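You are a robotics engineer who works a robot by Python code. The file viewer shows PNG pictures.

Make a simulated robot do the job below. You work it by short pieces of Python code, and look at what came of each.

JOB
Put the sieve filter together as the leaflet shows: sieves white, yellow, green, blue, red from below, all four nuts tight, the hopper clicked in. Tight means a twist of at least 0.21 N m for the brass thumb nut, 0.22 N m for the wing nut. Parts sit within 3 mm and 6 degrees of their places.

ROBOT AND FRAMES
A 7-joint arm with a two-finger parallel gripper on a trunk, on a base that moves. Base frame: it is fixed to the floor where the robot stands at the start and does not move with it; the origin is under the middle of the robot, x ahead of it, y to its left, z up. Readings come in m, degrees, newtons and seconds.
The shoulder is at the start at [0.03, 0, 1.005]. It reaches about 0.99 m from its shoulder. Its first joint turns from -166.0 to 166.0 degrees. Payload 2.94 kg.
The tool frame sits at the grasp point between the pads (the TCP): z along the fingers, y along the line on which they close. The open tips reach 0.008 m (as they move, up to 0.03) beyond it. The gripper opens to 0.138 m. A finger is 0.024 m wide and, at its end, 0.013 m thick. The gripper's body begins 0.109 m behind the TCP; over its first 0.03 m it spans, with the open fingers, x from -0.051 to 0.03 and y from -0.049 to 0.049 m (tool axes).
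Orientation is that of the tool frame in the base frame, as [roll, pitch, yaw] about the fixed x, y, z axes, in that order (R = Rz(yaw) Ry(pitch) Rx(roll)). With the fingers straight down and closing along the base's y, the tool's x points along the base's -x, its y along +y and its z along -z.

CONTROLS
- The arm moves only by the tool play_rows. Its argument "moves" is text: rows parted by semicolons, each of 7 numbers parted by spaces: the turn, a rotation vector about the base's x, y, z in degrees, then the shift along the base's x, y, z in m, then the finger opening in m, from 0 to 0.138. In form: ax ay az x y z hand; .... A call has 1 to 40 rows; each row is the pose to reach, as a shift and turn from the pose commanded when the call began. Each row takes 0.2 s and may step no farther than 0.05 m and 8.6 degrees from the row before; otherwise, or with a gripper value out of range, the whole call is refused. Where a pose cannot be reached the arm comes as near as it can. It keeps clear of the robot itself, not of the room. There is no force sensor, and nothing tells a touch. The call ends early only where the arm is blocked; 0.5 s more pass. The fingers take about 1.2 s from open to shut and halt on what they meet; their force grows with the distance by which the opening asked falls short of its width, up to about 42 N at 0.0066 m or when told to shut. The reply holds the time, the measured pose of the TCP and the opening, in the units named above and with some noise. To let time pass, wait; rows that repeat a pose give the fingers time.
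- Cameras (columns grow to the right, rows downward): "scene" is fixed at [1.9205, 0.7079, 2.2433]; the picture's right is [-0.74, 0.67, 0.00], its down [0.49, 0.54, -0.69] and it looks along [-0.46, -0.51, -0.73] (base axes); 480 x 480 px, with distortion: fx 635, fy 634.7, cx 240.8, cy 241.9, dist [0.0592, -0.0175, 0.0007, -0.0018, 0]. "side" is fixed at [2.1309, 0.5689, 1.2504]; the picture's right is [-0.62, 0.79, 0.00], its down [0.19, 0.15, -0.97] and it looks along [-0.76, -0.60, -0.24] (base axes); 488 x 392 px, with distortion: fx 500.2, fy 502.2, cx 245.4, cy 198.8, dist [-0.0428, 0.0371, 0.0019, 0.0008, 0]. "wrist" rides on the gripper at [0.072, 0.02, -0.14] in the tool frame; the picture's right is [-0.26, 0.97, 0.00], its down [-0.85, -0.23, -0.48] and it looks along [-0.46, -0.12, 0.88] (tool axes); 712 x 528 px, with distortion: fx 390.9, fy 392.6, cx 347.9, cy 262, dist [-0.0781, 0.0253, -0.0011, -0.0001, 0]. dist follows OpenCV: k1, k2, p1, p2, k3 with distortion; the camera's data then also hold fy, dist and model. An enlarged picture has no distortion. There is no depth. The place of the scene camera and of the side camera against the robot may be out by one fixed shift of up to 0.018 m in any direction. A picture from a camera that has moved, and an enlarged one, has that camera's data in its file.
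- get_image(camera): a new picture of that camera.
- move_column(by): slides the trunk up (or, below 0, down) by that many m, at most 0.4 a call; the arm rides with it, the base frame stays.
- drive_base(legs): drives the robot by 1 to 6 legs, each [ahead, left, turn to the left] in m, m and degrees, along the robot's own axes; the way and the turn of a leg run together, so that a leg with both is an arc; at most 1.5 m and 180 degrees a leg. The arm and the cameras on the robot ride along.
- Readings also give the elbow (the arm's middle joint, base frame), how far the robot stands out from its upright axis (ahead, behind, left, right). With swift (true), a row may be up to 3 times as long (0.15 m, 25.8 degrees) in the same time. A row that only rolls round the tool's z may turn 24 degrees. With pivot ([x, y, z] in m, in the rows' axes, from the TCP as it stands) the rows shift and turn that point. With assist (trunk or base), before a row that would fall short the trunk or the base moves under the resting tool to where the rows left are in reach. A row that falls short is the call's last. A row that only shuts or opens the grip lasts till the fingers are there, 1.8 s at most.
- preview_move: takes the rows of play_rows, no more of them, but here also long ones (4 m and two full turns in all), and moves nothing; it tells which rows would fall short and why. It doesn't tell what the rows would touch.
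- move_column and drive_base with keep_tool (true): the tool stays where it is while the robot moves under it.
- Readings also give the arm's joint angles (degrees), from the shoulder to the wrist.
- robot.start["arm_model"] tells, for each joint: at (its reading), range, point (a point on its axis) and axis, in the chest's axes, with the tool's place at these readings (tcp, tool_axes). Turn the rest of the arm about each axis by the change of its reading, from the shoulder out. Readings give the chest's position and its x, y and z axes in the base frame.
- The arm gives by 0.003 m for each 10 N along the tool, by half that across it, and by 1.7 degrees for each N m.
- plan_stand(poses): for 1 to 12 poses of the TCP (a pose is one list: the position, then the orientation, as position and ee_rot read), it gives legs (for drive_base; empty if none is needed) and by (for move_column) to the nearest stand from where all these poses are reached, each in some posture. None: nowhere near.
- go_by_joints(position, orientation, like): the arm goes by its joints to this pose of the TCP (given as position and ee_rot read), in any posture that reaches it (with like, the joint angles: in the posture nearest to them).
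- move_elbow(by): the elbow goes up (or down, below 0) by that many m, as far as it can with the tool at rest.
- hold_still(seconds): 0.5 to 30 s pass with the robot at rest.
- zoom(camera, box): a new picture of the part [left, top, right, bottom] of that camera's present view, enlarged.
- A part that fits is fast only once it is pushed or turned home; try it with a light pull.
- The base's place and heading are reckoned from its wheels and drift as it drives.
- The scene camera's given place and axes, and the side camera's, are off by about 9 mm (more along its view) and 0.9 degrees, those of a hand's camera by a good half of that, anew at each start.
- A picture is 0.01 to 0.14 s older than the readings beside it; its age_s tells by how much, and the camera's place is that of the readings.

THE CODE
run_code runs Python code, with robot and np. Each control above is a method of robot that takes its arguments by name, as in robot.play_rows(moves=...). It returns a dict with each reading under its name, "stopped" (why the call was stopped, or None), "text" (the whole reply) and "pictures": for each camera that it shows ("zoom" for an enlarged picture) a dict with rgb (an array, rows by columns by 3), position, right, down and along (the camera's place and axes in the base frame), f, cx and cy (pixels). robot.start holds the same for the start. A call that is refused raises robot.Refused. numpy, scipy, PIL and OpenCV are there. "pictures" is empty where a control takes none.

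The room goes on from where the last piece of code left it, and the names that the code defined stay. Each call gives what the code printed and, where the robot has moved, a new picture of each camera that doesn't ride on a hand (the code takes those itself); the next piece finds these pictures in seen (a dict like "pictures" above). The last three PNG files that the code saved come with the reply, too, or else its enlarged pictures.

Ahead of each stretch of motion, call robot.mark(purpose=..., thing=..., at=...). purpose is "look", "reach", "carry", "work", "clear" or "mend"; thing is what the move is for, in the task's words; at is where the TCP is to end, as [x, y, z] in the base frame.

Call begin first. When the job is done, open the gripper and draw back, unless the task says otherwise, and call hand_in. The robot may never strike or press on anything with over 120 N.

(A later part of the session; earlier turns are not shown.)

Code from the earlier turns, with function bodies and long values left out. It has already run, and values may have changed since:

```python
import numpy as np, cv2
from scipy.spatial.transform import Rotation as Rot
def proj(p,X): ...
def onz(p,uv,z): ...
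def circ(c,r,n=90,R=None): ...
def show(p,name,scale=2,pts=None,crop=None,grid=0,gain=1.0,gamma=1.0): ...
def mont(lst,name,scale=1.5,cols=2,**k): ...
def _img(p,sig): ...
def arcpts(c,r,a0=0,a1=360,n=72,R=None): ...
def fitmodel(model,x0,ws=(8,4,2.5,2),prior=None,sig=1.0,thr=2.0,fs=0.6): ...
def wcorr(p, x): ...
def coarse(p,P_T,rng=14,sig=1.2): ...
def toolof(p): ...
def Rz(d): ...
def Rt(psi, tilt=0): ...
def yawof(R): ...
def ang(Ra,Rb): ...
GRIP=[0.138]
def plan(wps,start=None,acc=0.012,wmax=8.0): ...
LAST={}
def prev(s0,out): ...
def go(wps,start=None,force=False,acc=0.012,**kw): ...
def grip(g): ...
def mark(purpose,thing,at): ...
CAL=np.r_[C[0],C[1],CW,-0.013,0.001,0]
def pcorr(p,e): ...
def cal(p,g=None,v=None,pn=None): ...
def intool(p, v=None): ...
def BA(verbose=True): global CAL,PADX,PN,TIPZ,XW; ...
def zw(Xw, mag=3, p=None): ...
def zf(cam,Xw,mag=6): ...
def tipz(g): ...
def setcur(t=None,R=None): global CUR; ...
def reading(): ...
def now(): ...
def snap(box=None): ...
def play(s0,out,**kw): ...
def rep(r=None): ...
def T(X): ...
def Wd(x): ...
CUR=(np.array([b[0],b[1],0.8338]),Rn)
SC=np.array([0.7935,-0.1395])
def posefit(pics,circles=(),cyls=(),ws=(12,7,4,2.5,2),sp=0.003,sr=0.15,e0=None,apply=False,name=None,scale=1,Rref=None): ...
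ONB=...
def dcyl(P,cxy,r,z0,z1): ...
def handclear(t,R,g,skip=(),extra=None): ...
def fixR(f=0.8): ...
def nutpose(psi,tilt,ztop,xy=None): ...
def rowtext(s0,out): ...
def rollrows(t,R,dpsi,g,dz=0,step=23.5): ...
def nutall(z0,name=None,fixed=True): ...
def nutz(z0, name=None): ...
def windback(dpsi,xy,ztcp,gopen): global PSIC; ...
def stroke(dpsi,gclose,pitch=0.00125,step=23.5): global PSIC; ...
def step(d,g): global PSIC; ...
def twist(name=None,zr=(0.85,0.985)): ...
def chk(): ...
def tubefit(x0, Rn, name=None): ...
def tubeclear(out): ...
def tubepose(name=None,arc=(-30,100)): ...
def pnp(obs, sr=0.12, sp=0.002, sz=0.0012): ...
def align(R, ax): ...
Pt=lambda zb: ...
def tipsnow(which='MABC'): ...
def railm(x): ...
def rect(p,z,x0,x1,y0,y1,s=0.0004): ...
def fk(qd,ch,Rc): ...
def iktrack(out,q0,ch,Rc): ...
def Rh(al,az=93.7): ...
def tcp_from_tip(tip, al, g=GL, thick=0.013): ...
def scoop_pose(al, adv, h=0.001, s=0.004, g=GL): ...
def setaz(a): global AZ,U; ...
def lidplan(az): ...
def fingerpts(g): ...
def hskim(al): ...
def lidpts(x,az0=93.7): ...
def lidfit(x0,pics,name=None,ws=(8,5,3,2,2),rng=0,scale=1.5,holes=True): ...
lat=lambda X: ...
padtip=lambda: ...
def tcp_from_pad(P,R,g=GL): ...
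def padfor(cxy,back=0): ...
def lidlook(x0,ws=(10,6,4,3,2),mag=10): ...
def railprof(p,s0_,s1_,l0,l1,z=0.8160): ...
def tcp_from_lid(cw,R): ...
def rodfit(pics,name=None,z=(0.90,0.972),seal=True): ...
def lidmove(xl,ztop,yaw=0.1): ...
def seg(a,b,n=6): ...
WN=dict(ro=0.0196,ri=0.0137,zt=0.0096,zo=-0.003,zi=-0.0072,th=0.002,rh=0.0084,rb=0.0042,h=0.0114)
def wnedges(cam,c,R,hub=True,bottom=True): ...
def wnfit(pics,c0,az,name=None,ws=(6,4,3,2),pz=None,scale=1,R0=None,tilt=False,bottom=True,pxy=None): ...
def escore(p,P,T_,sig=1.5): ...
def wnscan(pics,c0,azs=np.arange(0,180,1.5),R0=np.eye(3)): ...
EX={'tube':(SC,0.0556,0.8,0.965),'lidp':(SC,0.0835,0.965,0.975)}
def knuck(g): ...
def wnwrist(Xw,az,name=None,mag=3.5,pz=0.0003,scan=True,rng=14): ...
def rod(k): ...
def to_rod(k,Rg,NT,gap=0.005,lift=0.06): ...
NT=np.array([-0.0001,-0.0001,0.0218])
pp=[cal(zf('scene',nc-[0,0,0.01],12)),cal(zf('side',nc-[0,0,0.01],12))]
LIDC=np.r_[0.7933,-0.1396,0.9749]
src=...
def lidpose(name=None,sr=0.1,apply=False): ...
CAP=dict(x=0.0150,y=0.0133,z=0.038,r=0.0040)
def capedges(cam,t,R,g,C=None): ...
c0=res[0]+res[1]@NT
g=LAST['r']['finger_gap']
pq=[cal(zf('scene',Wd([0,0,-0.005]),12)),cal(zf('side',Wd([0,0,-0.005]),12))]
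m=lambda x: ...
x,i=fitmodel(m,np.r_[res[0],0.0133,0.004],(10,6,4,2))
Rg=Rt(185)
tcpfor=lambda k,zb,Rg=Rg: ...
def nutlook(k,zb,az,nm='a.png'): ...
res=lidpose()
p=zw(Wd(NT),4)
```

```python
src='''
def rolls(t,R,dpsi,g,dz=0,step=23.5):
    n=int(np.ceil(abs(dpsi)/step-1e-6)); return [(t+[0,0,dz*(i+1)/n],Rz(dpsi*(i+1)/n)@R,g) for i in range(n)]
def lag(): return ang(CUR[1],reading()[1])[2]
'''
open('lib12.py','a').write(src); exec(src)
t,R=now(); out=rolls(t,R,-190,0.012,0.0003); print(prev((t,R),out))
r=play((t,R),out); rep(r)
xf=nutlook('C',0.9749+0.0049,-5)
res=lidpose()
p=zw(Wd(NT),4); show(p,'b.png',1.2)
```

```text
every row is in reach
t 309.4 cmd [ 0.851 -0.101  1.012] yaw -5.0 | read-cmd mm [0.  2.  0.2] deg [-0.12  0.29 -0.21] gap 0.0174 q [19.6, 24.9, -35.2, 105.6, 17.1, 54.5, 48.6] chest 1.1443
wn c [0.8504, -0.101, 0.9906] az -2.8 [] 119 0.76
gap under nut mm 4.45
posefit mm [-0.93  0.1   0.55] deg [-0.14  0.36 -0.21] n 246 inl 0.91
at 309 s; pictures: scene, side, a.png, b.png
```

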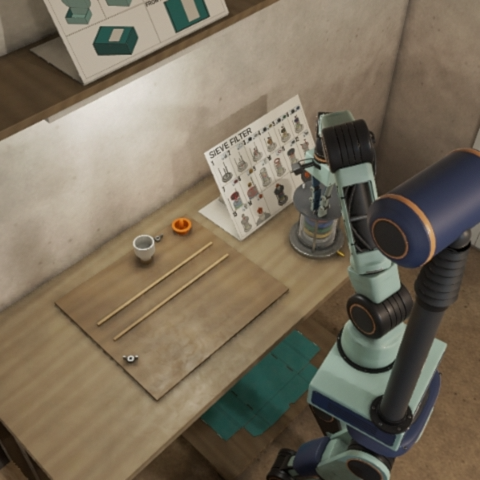

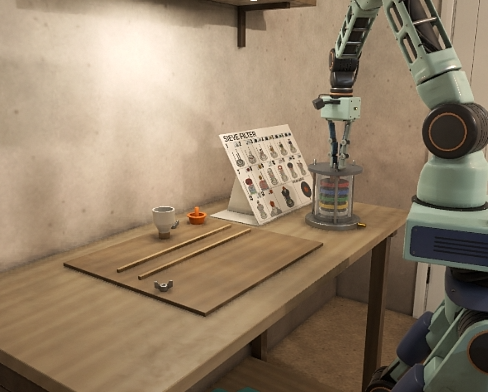

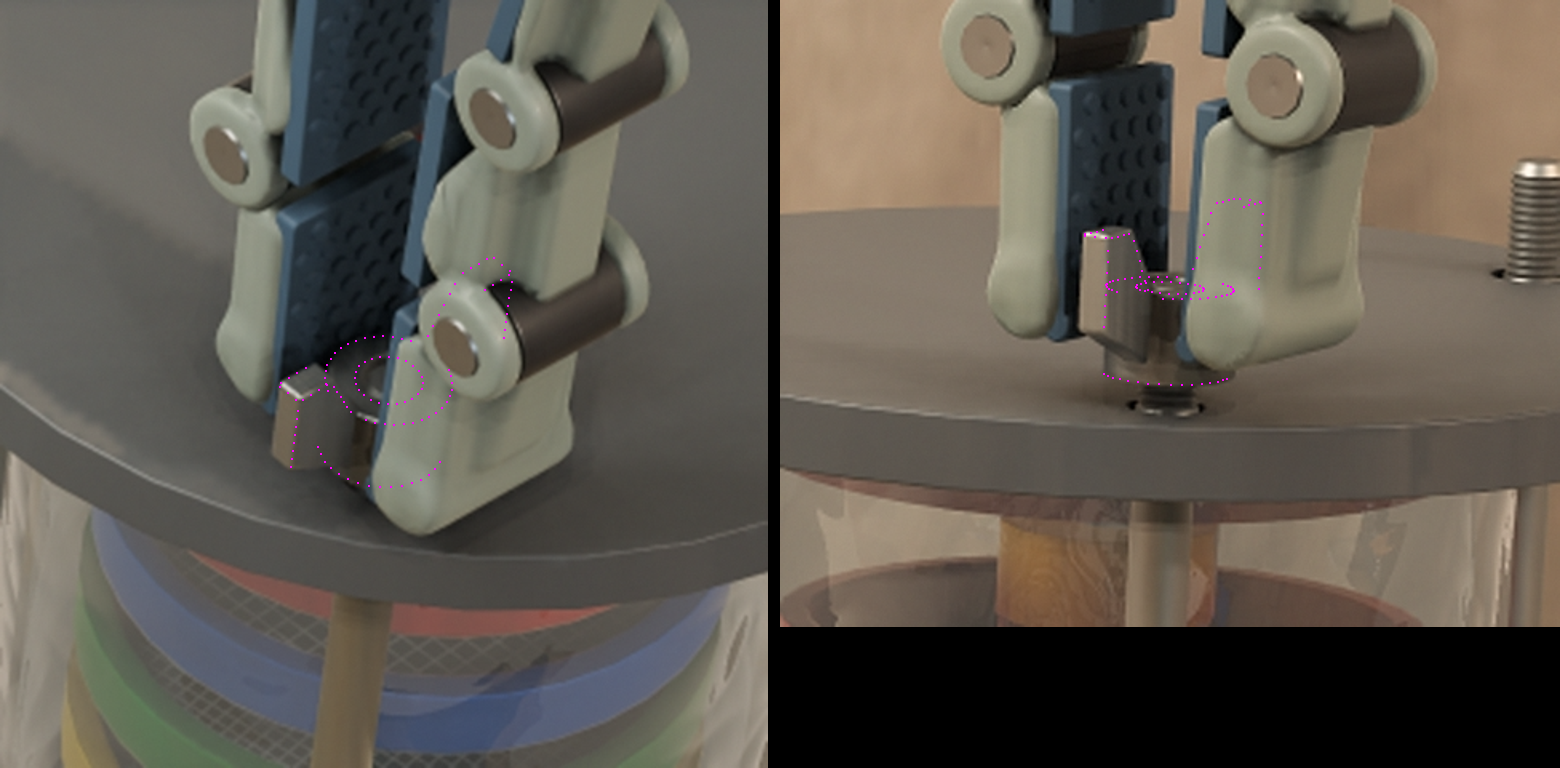

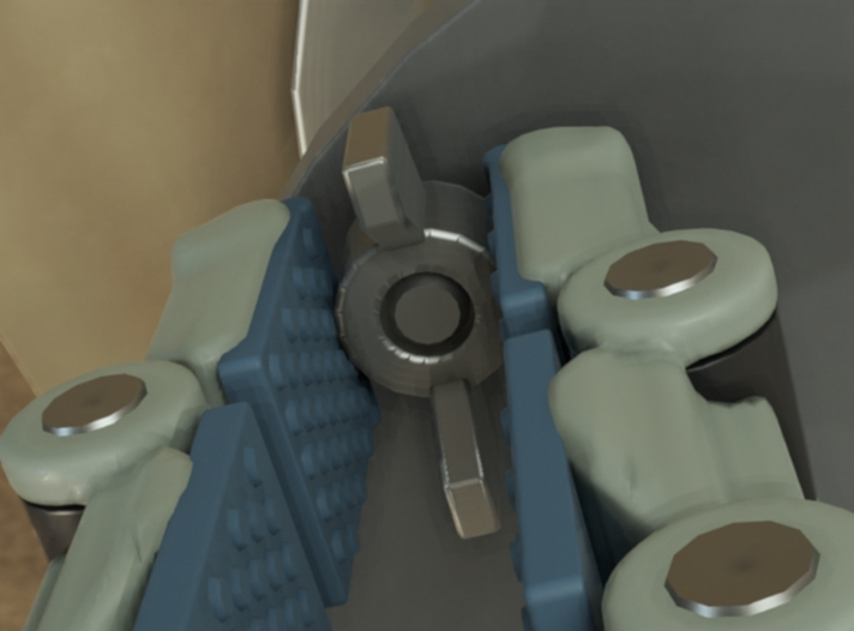

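```python
setcur(CUR[0]+[-0.0003,0.0001,0.0001])
ZT=0.9749+0.0113+0.0222; GO=0.047; GC=0.012
t,R=now(); tt=np.r_[rod('C'),ZT+0.001]
out=[(t,R,GO)]+[(t+(tt-t)*(i+1)/8,Rz(22.5*(i+1))@R,GO) for i in range(8)]
print(prev((t,R),out)); r=play((t,R),out); rep(r)
xf=nutlook('C',0.9749+0.004,-4)
x=wnwrist(np.r_[rod('C'),xf[2]],-4,'b.png'); print('wrist offset',(x[:2]-rod('C'))*1e3)
```

```text
every row is in reach
t 312.1 cmd [ 0.851 -0.101  1.009] yaw 175.0 | read-cmd mm [0.2 1.  0.1] deg [0.2  0.1  0.32] gap 0.0475 q [49.0, 21.8, 1.5, 105.5, -0.8, 52.8, -116.8] chest 1.1443
wn c [0.85, -0.1008, 0.9905] az -4.6 [] 160 0.79
gap under nut mm 4.30
wn c [0.8514, -0.1015, 0.988] az -5.6 [] 73 0.96
wrist offset [ 0.448 -0.678]
at 312 s; pictures: scene, side, a.png, b.png
```

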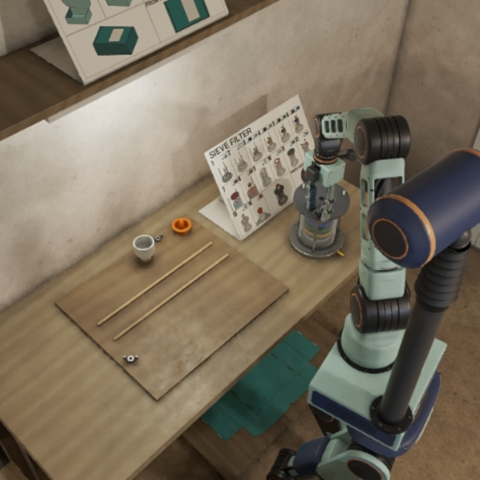

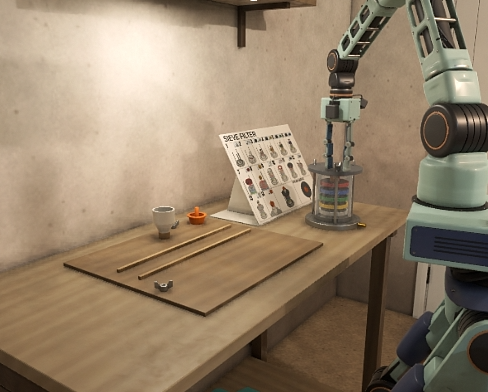

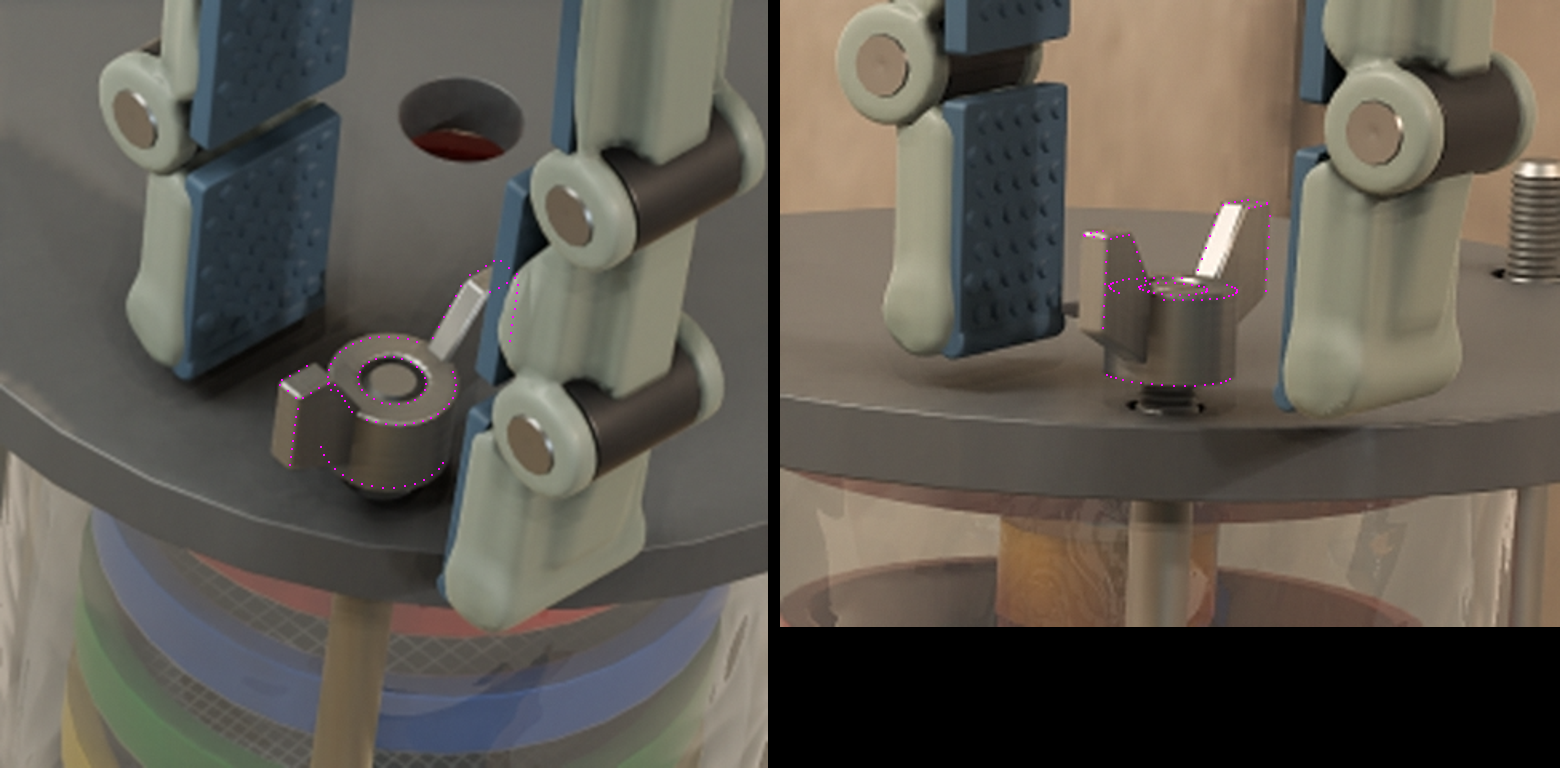

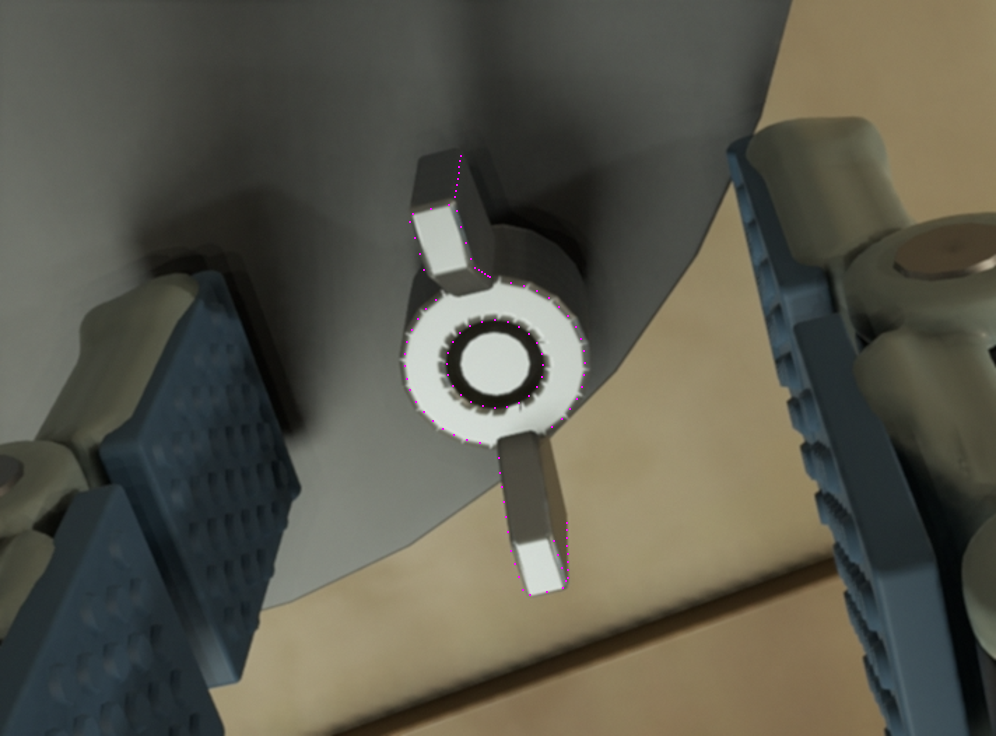

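```python
src='''
def wstroke(k,dpsi,gc=0.012,dz=-0.0003):
    t,R=now(); out=[(t,R,gc)]+rolls(t,R,dpsi,gc,dz); r=play((t,R),out)
    if r['stopped']: raise RuntimeError(r['stopped'])
    da=ang(CUR[1],reading()[1]); print('  stroke to %.0f lag'%yawof(CUR[1]),np.round(da,2),'gap',r['finger_gap'],'t',r['t'],'q3,q7',r['joint angles'][2],r['joint angles'][6]); return da[2]
def wback(k,dpsi,z,go_=0.047,xy=None):
    t,R=now(); tt=np.r_[t[:2] if xy is None else xy,z]; n=int(np.ceil(dpsi/23.5))
    out=[(t,R,go_)]+[(t+(tt-t)*(i+1)/n,Rz(dpsi*(i+1)/n)@R,go_) for i in range(n)]; r=play((t,R),out)
    if r['stopped']: raise RuntimeError(r['stopped'])
def wnmeas(k,gap,az,nm=None,nm2=None):
    c0=np.r_[rod(k)+FOFF,0.9749+gap+0.0113]
    pp=[cal(zf('side',c0-[0,0,0.003],14))]
    x=wnfit(pp,c0,az,nm,ws=(5,3,2),scale=1.6,pxy=0.00003); gp=x[2]-0.0113-0.9749
    y=wnwrist(np.r_[rod(k),x[2]],az,nm2,pz=1e-6)
    print('  gap under nut mm %.2f'%(gp*1e3),'wings %.1f'%np.degrees(y[3]),'wrist sees it off by',np.round((y[:2]-rod(k))*1e3,2)); return gp,np.degrees(y[3]),y[:2]-rod(k)
'''
open('lib12.py','a').write(src); exec(src)
FOFF=np.array([-0.0006,0.0])
gp,az,off=wnmeas('C',0.0043,-5)
for i in range(4):
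    wstroke('C',-180); wback('C',180,ZT+0.0005)
    gp,az,off=wnmeas('C',gp-0.000625,-5,'a.png','b.png')
    if abs(az+5)>8 or gp<0.0012: break
```

```text
wn c [0.8504, -0.1007, 0.9906] az -4.7 [] 81 0.84
wn c [0.8502, -0.1009, 0.9906] az -5.8 [] 66 0.92
  gap under nut mm 4.41 wings -5.8 wrist sees it off by [-0.75 -0.1 ]
  stroke to -5 lag [ 0.09  0.38 -0.16] gap 0.017 t 315.0 q3,q7 -36.3 47.9
wn c [0.8504, -0.1007, 0.9899] az -4.8 [] 77 0.79
wn c [0.8503, -0.1009, 0.9899] az -5.8 [] 65 0.89
  gap under nut mm 3.68 wings -5.8 wrist sees it off by [-0.69 -0.12]
  stroke to -5 lag [-0.04  0.47 -0.17] gap 0.0172 t 320.5 q3,q7 -35.0 48.6
wn c [0.8504, -0.1007, 0.9893] az -4.8 [] 83 0.83
wn c [0.8499, -0.1005, 0.9893] az -5.5 [] 62 0.92
  gap under nut mm 3.13 wings -5.5 wrist sees it off by [-1.03  0.34]
  stroke to -5 lag [-0.12  0.42 -0.21] gap 0.0171 t 326.3 q3,q7 -36.0 48.1
wn c [0.8504, -0.1007, 0.9887] az -4.9 [] 79 0.81
wn c [0.8501, -0.1011, 0.9887] az -5.8 [] 63 0.94
  gap under nut mm 2.49 wings -5.8 wrist sees it off by [-0.86 -0.3 ]
  stroke to -5 lag [ 0.06  0.34 -0.14] gap 0.0171 t 331.8 q3,q7 -34.6 48.7
wn c [0.8504, -0.1007, 0.9881] az -5.0 [] 74 0.80
wn c [0.8494, -0.1004, 0.9881] az -5.9 [] 55 0.82
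  gap under nut mm 1.88 wings -5.9 wrist sees it off by [-1.59  0.4 ]
at 334 s; pictures: scene, side, a.png, b.png
```

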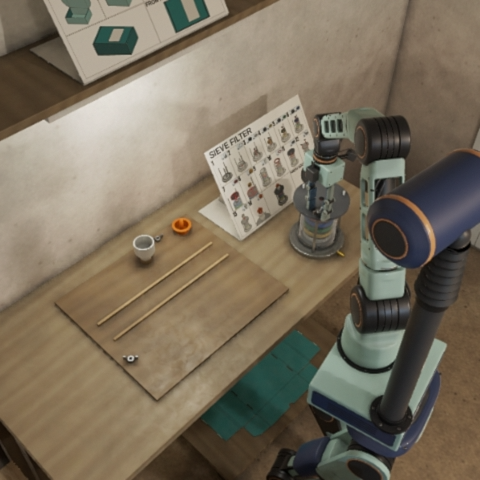

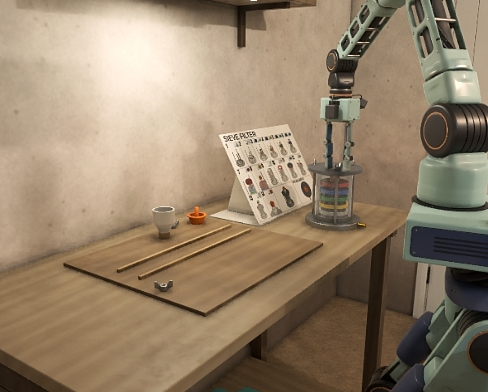

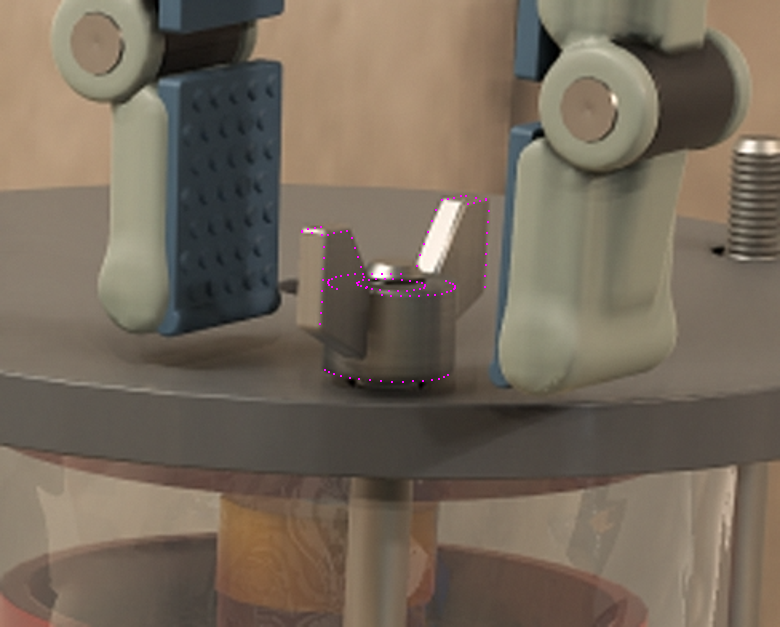

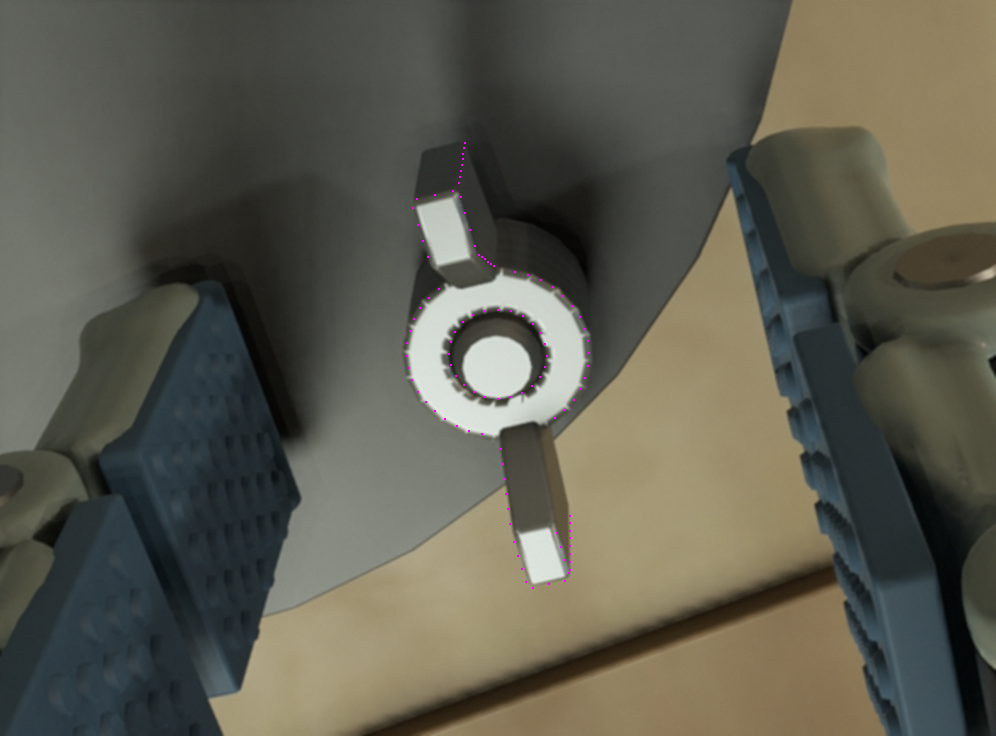

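```python
setcur(CUR[0]+[0.0006,0,0])
for i in range(2):
    wstroke('C',-180); wback('C',180,ZT+0.0005,xy=rod('C'))
    gp,az,off=wnmeas('C',gp-0.000625,-5,'a.png','b.png')
```

```text
stroke to -5 lag [-0.29  0.46 -0.33] gap 0.0172 t 337.4 q3,q7 -36.0 47.9
wn c [0.8504, -0.1007, 0.9875] az -4.7 [] 81 0.81
wn c [0.8512, -0.1011, 0.9875] az -5.7 [] 59 0.88
  gap under nut mm 1.26 wings -5.7 wrist sees it off by [ 0.2  -0.27]
  stroke to -5 lag [-0.18  0.21 -0.17] gap 0.0171 t 342.7 q3,q7 -34.5 48.4
wn c [0.8504, -0.1007, 0.9869] az -4.9 [] 87 0.83
wn c [0.8508, -0.1003, 0.9869] az -5.7 [] 51 0.88
  gap under nut mm 0.67 wings -5.7 wrist sees it off by [-0.16  0.5 ]
at 345 s; pictures: scene, side, a.png, b.png
```

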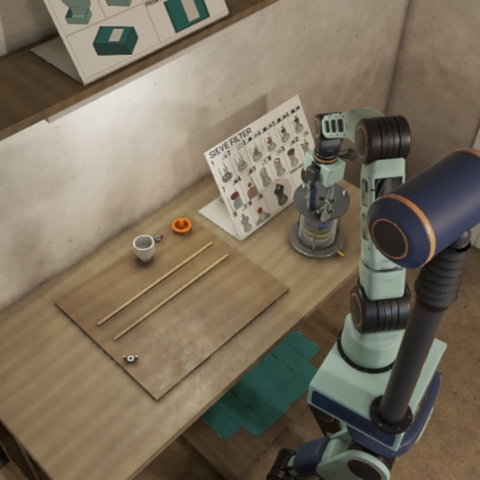

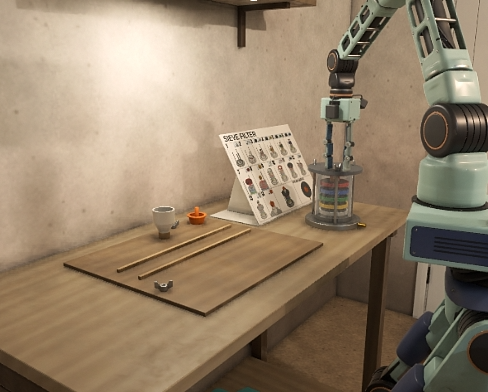

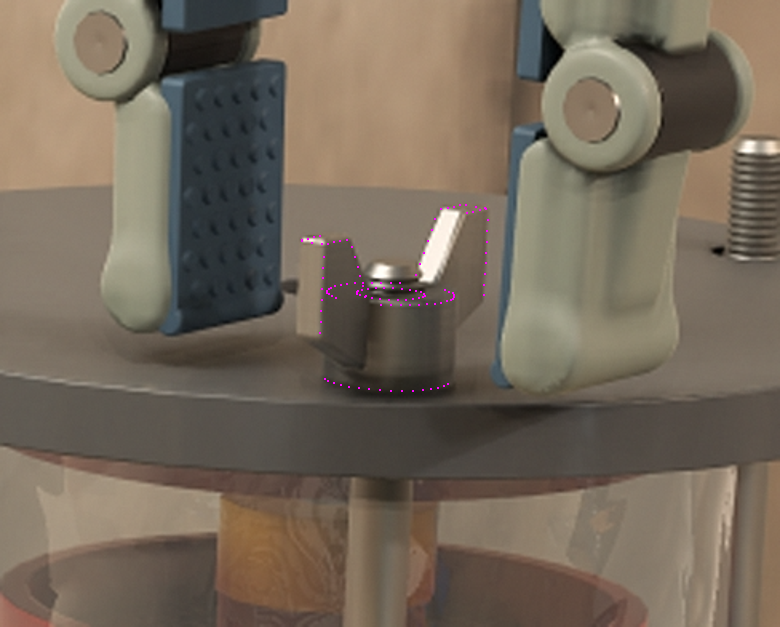

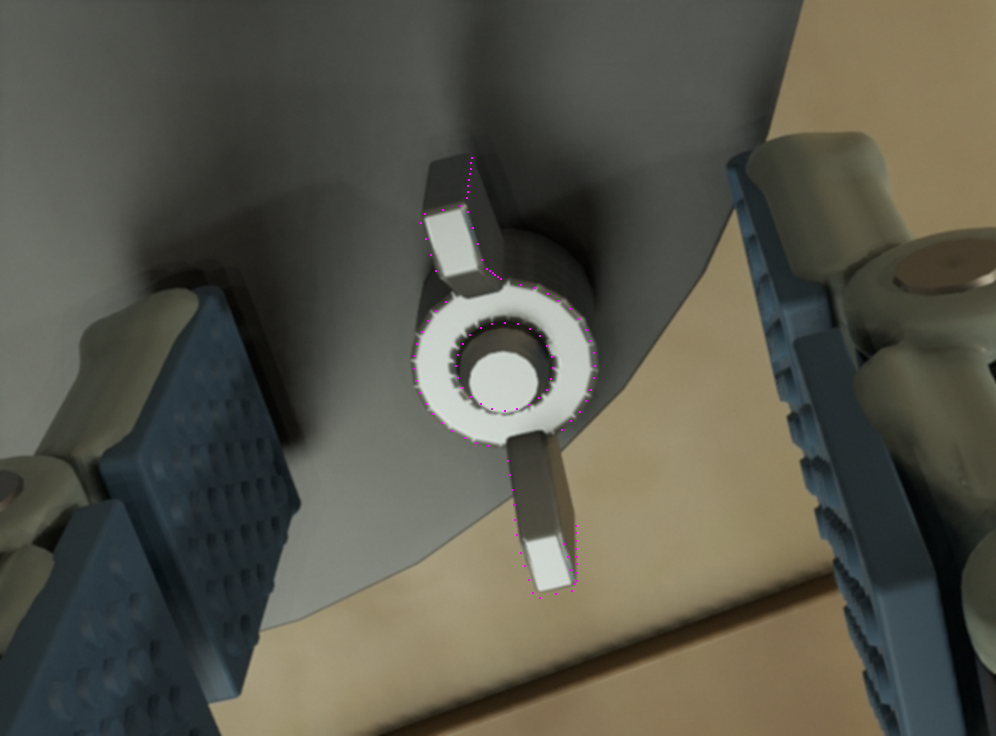

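```python
src='''
def wslip(nm=None,a0=0):
    c0=T(np.r_[CUR[0][:2],0.9749+0.0113]); p=intool(zw(Wd(c0),4)); R0=np.diag([1.,-1,-1])
    off=coarse(p,[arcpts(c0,WN['rh'],n=36),arcpts(c0,WN['rb'],n=24)],14); X0=onz(p,proj(p,c0)+off,c0[2])[0]
    a=wnscan([p],X0,np.arange(a0-12,a0+45,1.5),R0)
    m=lambda x:[(p,*wnedges(p['position'],np.r_[x[:2],c0[2]],R0@Rz(np.degrees(x[2])),bottom=False))]
    x,i=fitmodel(m,np.r_[X0[:2],np.radians(a)],(5,3,2))
    if nm: show(p,nm,1.2,pts=[m(x)[0][1]])
    return np.degrees(x[2])
def wstep(d,gc):
    t,R=now(); r=play((t,R),rolls(t,R,d,gc,0,step=12))
    if r['stopped']: raise RuntimeError(r['stopped'])
    da=ang(CUR[1],reading()[1]); s=wslip('b.png')
    print('  step to %.0f lag'%yawof(CUR[1]),np.round(da,2),'slip %.1f'%s,'gap',r['finger_gap'],'t',r['t'],'q3,q7',r['joint angles'][2],r['joint angles'][6]); return da[2],s
'''
open('lib12.py','a').write(src); exec(src)
l0=wstroke('C',-140,0.009); s0_=wslip('b.png'); print('slip',s0_)
for i in range(3):
    l,s=wstep(-20,0.009)
    if l-l0>0.35 or s-s0_>4: break
pics=[cal(zf('scene',np.r_[SC,0.97],6)),cal(zf('side',np.r_[SC,0.965],6))]
xl=lidfit(np.r_[LIDC,0,0,0.003],pics,'a.png',ws=(4,3,2,2))
```

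```text
stroke to 35 lag [-0.3   0.27 -0.15] gap 0.0171 t 347.9 q3,q7 -25.3 12.6
slip -1.1067535747590957
  step to 15 lag [-0.11  0.06 -0.16] slip -1.3 gap 0.0171 t 348.8 q3,q7 -31.4 29.9
  step to -5 lag [-0.12  0.36  0.08] slip -0.5 gap 0.0171 t 349.6 q3,q7 -35.7 48.0
  step to -25 lag [-0.12  0.5  -0.05] slip 1.4 gap 0.0171 t 350.3 q3,q7 -40.0 66.0
lid c [0.7933, -0.1394, 0.9753] tilt deg [-0.34  0.51] yaw -0.62 n 359 inl 0.83
at 350 s; pictures: scene, side, b.png, a.png
```

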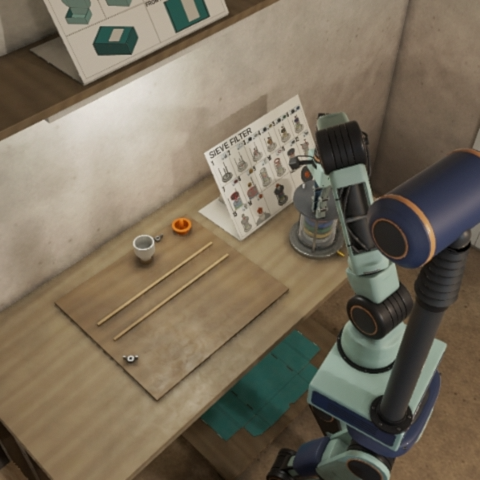

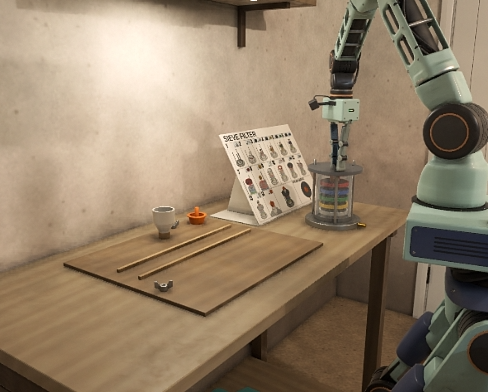

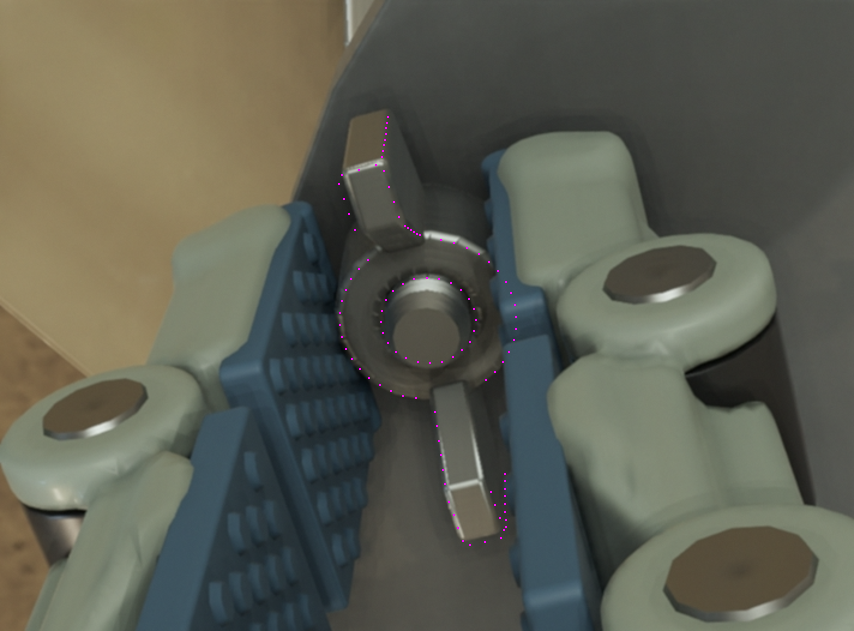

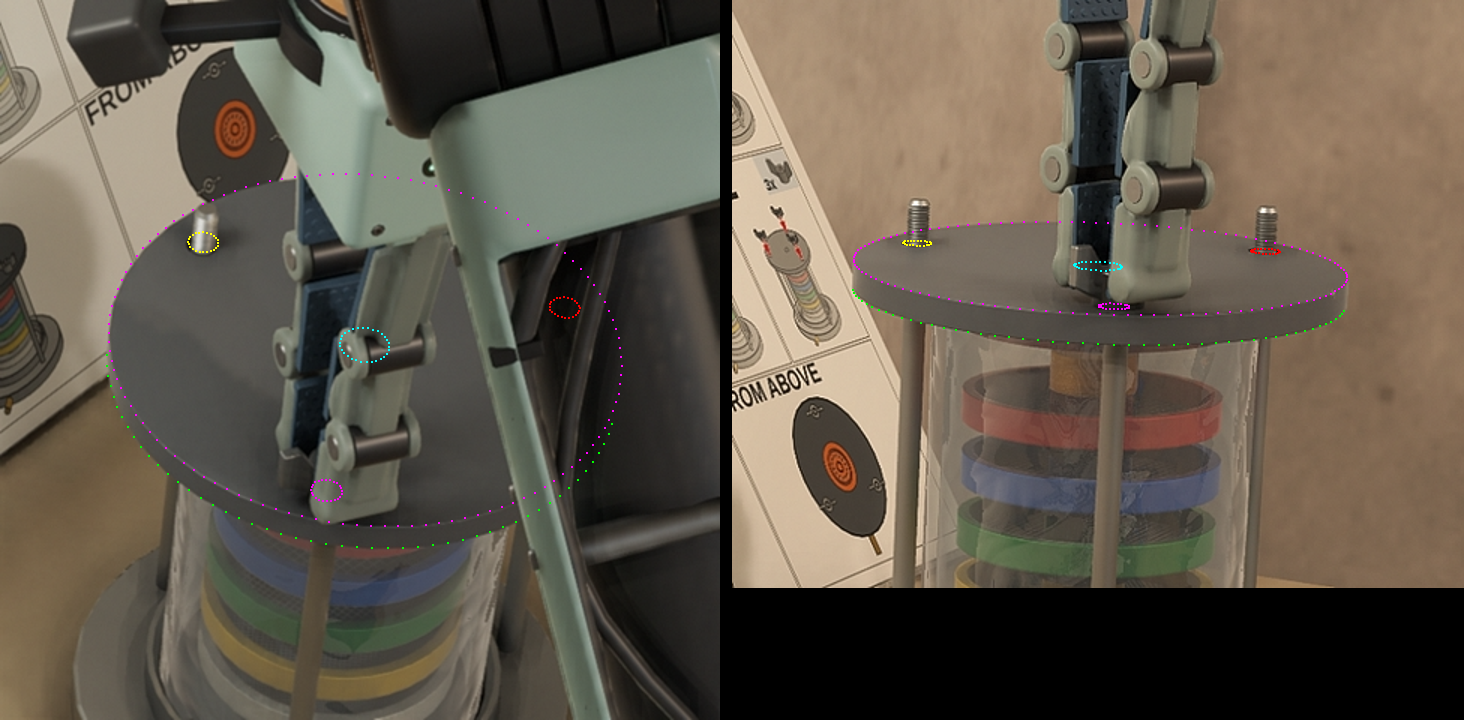

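```python
WING={'C':-25.0}
EX['nutC']=(rod('C'),0.02,0.975,0.9965)
src='''
def from_rod(k,psi,g,zh,Rg=None):
    t,R=now(); x=XW[k]; h=np.array([x[0],x[1],zh]); d=h[:2]-t[:2]; d/=np.linalg.norm(d); Rg=Rt(psi) if Rg is None else Rg
    y0=CY[0]
    return [dict(p=[t[0],t[1],1.05],v=0.03,b=0.018),dict(p=np.r_[t[:2]+d*0.14,1.04],g=g,gat=0.5,R=Rt(y0+(psi-y0)*0.28),b=0.06),
            dict(p=h+np.r_[-d*0.025,0.04],R=Rg,b=0.05),dict(p=h)]
'''
open('lib12.py','a').write(src); exec(src)
CY=[-25.0]; n1=XW['wn1']
GRIP[0]=0.03; wps=from_rod('wn1',140.6,0.04,0.872); s0,out=plan(wps); GRIP[0]=0.009
tx=prev(s0,out); print(len(out),tx); cl=[handclear(x,Rw,g,extra=EX) for x,Rw,g in out]; print(cl[:8],min(cl[8:]))
if tx.startswith('every'):
    mark('clear','wing nut',wps[0]['p']); grip(0.03)
    mark('reach','wing nut',np.r_[n1[:2],0.84]); go(wps)
    pics=[cal(zf('scene',np.r_[SC,0.97],6)),cal(zf('side',np.r_[SC,0.965],6))]
    xl=lidfit(xl,pics,'a.png',ws=(4,3,2,2))
    x=wnwrist(n1,140.6,'b.png',pz=1e-6,rng=30); print((x[:3]-n1)*1e3)
    g=LAST['r']['finger_gap']
    p=cal(zf('side',Wd([0,0,0.015]),8)); show(p,'c.png',2.2,pts=[fingerpts(g),wnedges(p['position'],n1,Rz(140.6))[0]])
```

```text
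26 every row is in reach
[(-0.005, 'finger-', 'nutC'), (0.014, 'finger+', 'nutC'), (0.0226, 'finger-', 'nutC'), (0.0229, 'finger+', 'nutC'), (0.0387, 'finger-', 'nutC'), (0.0576, 'finger-', 'nutC'), (0.0763, 'finger-', 'nutC'), (0.0941, 'finger-', 'nutC')] (0.013, 'finger+', 'wn1')
t 350.8 cmd [ 0.851 -0.101  1.009] yaw -25.0 | read-cmd mm [1.5 1.  0.2] deg [ 0.26  0.14 -0.14] gap 0.0302 q [16.0, 26.6, -39.9, 105.5, 20.2, 55.3, 66.1] chest 1.1443
t 356.5 cmd [ 1.482 -0.156  0.872] yaw 140.6 | read-cmd mm [0.3 0.8 2. ] deg [0.23 0.16 0.18] gap 0.0402 q [-21.1, 51.2, 5.9, 79.0, -5.9, 50.3, -6.5] chest 1.1443
lid c [0.7936, -0.1391, 0.9754] tilt deg [-0.43  0.55] yaw -0.75 n 448 inl 0.92
wn c [1.4783, -0.1545, 0.8187] az 138.9 [] 69 0.83
[-3.302  1.633 -0.   ]
at 356 s; pictures: scene, side, a.png, b.png, c.png
```

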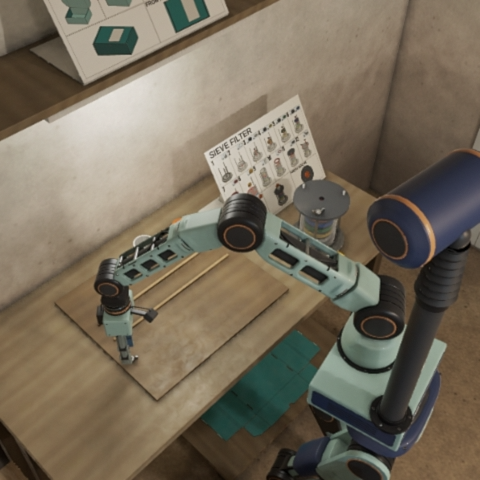

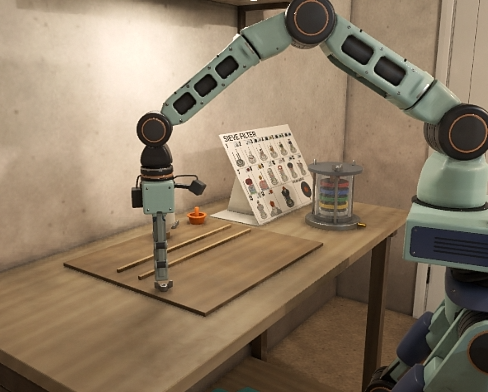

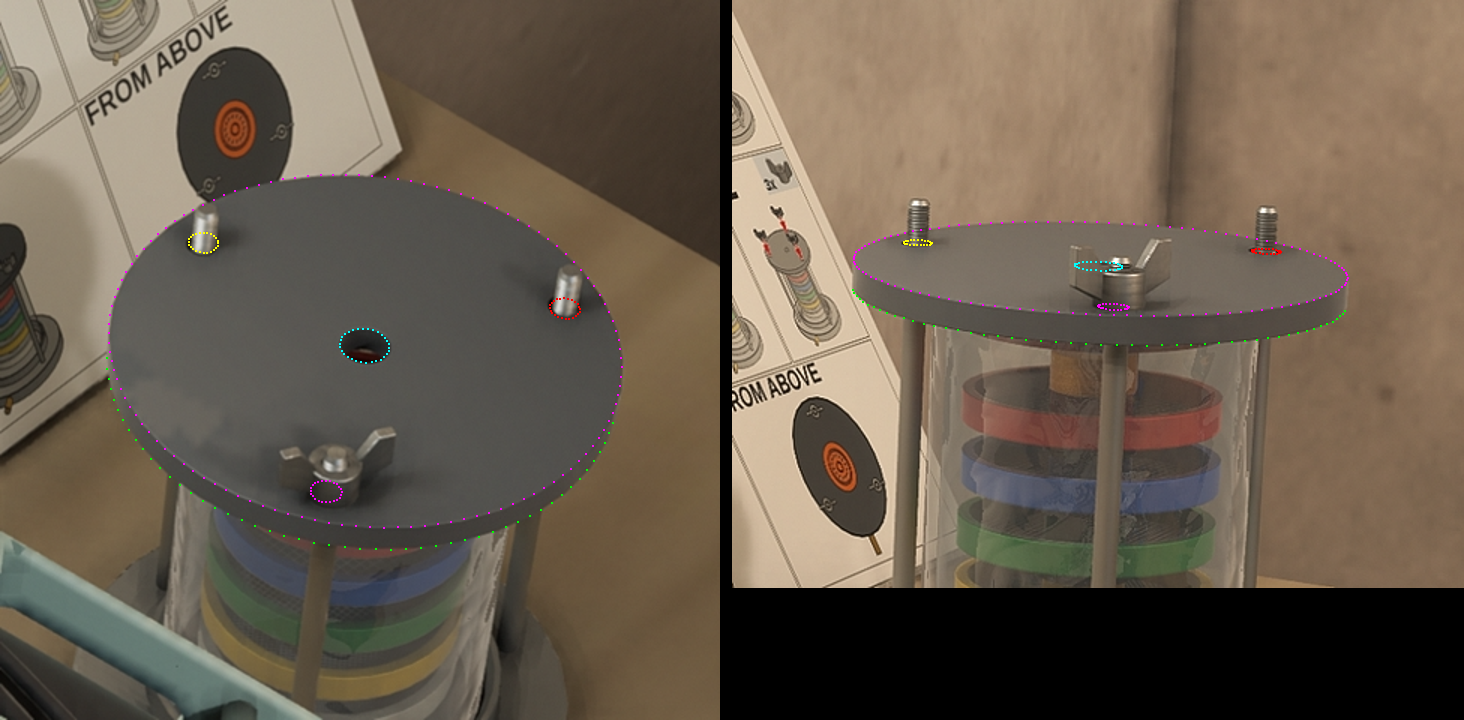

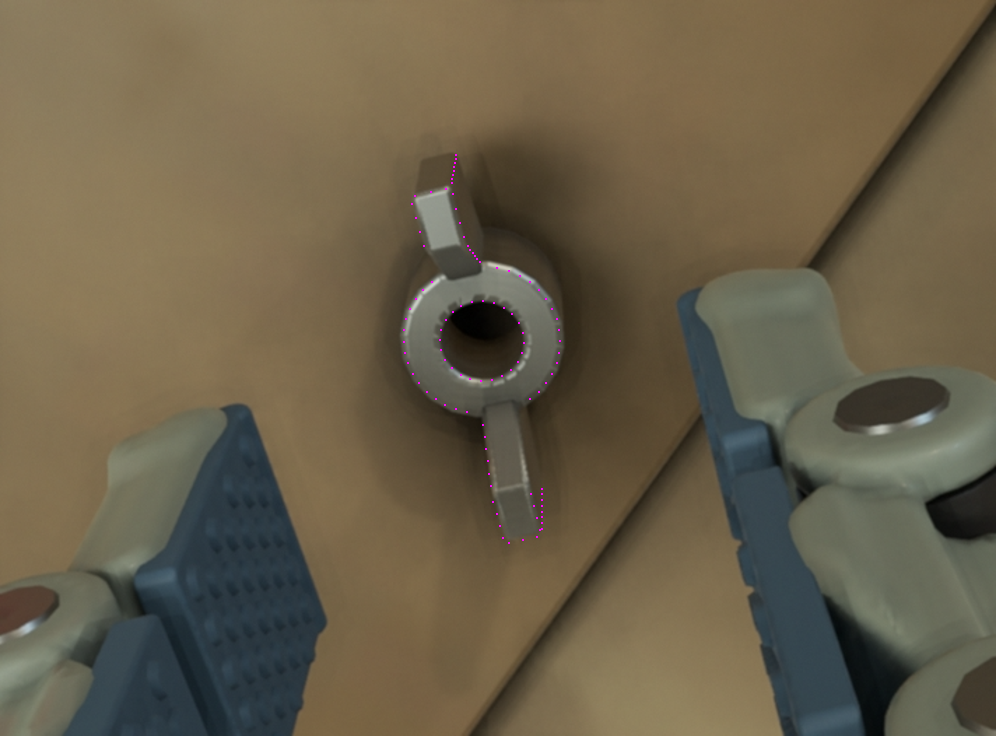

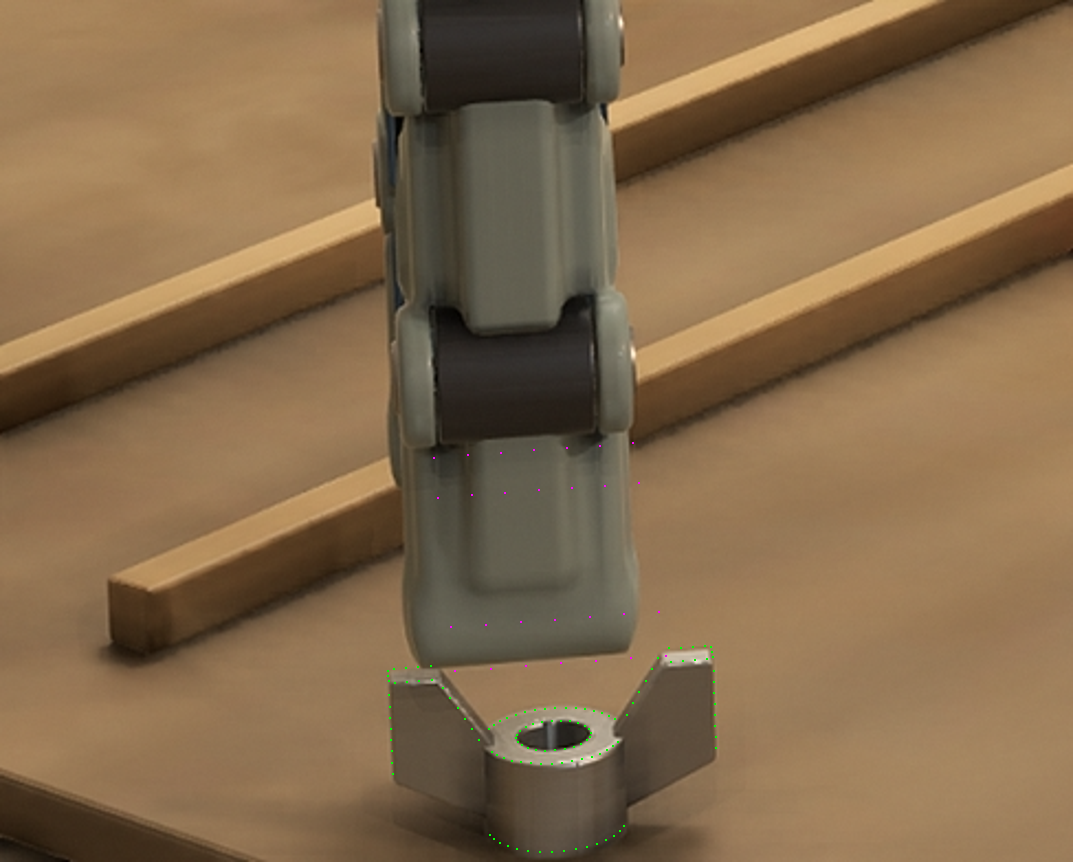

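```python
setcur(CUR[0]+(n1-x[:3])*[1,1,0]+[0,0,-0.0006]); fixR(0.6)
go([dict(p=np.r_[n1[:2],0.8402],R=Rt(139.8),v=0.014)],acc=0.008); grip(0.012)
NT0=T(n1)
def wn_inhand(NT0,a0=0,nm='a.png',R0=np.diag([1.,-1,-1])):
    p=intool(zw(Wd(NT0),4)); off=coarse(p,[arcpts(NT0,WN['rh'],n=36,R=R0),arcpts(NT0,WN['rb'],n=24,R=R0)],16); X0=onz(p,proj(p,NT0)+off,NT0[2])[0]
    return wnfit([p],X0,a0,nm,ws=(6,4,3,2),pz=1e-6,R0=R0,bottom=False,scale=1.2)
xi=wn_inhand(NT0+[0,0,0.0003]); NT=xi[:3].copy(); ONB.discard('wn1')
wps=to_rod('B',Rt(185),NT); s0,out=plan(wps); tx=prev(s0,out); cl=min(handclear(x_,Rw,0.0164,extra=EX) for x_,Rw,g in out); print(len(out),tx,cl)
print([round(float(dcyl((x_+Rw@(NT+[0,0,0.0113]))[None],rod('C'),0.04,0.8,0.9965)[0]),3) for x_,Rw,g in out])
```

```text
t 357.8 cmd [ 1.482 -0.156  0.84 ] yaw 139.8 | read-cmd mm [-2.2  2.3 -0.2] deg [-0.03 -0.2   0.12] gap 0.0402 q [-21.1, 53.6, 5.5, 80.6, -6.0, 45.9, -5.7] chest 1.1443
t 358.8 cmd [ 1.482 -0.156  0.84 ] yaw 139.8 | read-cmd mm [-2.9  3.6  1.8] deg [-0.12 -0.31  0.19] gap 0.0174 q [-21.1, 53.5, 5.5, 80.5, -6.0, 46.0, -5.7] chest 1.1443
wn c [-0.0001, 0.0001, 0.0218] az -0.8 [] 67 0.76
24 every row is in reach (0.01, 'finger+', 'rodB')
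[0.593, 0.593, 0.583, 0.551, 0.511, 0.472, 0.432, 0.393, 0.353, 0.314, 0.275, 0.235, 0.196, 0.156, 0.117, 0.078, 0.039, 0.014, 0.02, 0.023, 0.048, 0.073, 0.08, 0.08]
at 359 s; pictures: scene, side, a.png
```

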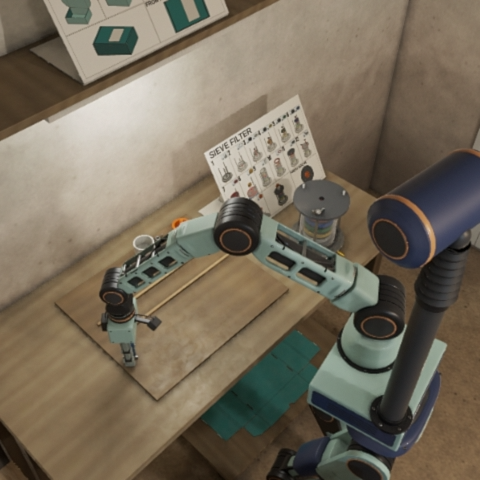

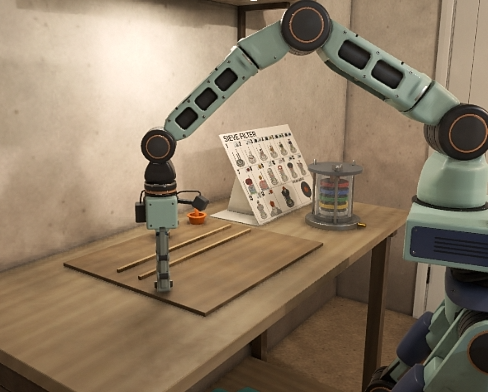

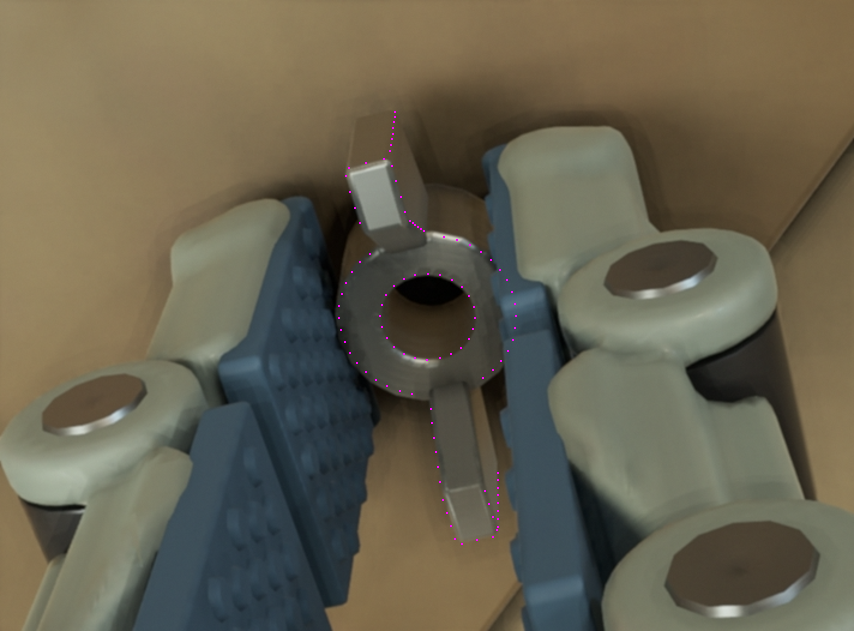

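```python
setcur(CUR[0]+[-0.0033,0.0016,0.0006])
wps=to_rod('B',Rt(185),NT); wps[1]['p']=wps[1]['p']+[0.06,-0.003,0.008]
mark('carry','wing nut',np.r_[rod('B'),1.013]); go(wps)
LIDC=np.r_[0.7935,-0.1392,0.9754]; LIDR=Rot.from_rotvec(xl[3:5].tolist()+[0]).as_matrix()
src='''
def lidpose(name=None,sr=0.1):
    w=snap(); p=zw(LIDC,1.6,w); pics=[w,p]; r0=np.radians(ang(CUR[1],reading()[1]))
    for q in pics: _img(q,1.0)
    m=lambda e:[(wcorr(pcorr(q,e),CAL[12:18]),*arcpts(LIDC,r,n=n,R=LIDR)) for q in pics for r,n in((0.0831,120),(0.008,36))]
    e,i=fitmodel(m,np.r_[0,0,0,r0],(14,9,5,3,2),prior=lambda e:np.r_[e[:3]/0.003,(e[3:]-r0)/np.radians(sr)])
    print('lidpose mm',np.round(e[:3]*1e3,2),'deg',np.round(np.degrees(e[3:]),2),i['n'],'%.2f'%i['inl'])
    if name: its=m(e); mont([show(its[2*j][0],None,1,pts=[its[2*j][1],its[2*j+1][1]]) for j in (0,1)],name,cols=2)
    return toolof(pcorr(w,e))
'''
open('lib12.py','a').write(src); exec(src)
res=lidpose('a.png'); c0=res[0]+res[1]@NT; print('nut by wrist - rod',np.round((c0[:2]-rod('B'))*1e3,2),c0[2])
pp=[cal(zf('scene',c0-[0,0,0.01],12)),cal(zf('side',c0-[0,0,0.01],12))]
xf=wnfit(pp,c0+np.r_[FOFF,0],5,None,ws=(5,3,2)); print('fixed',np.round((xf[:2]-rod('B')-FOFF)*1e3,2))
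mont([show(p,None,1.6,pts=[wnedges(p['position'],xf[:3],Rz(np.degrees(xf[3])))[0],circ(np.r_[rod('B')+FOFF,0.9907],0.003,20)]) for p in pp],'b.png',cols=2)
```

```text
t 364.1 cmd [ 0.731 -0.109  1.029] yaw -175.0 | read-cmd mm [1.9 2.4 1. ] deg [ 0.   -0.06 -0.09] gap 0.0174 q [58.3, 31.4, 0.1, 86.1, 0.0, 62.5, -137.4] chest 1.1443
lidpose mm [ 3.03 -0.92  5.17] deg [ 1.32  1.76 -0.09] 224 0.76
nut by wrist - rod [ 2.36 -0.42] 1.0121887634773614
wn c [0.7336, -0.1096, 1.0118] az 5.7 [] 89 0.73
fixed [ 3.16 -0.88]
at 364 s; pictures: scene, side, a.png, b.png
```

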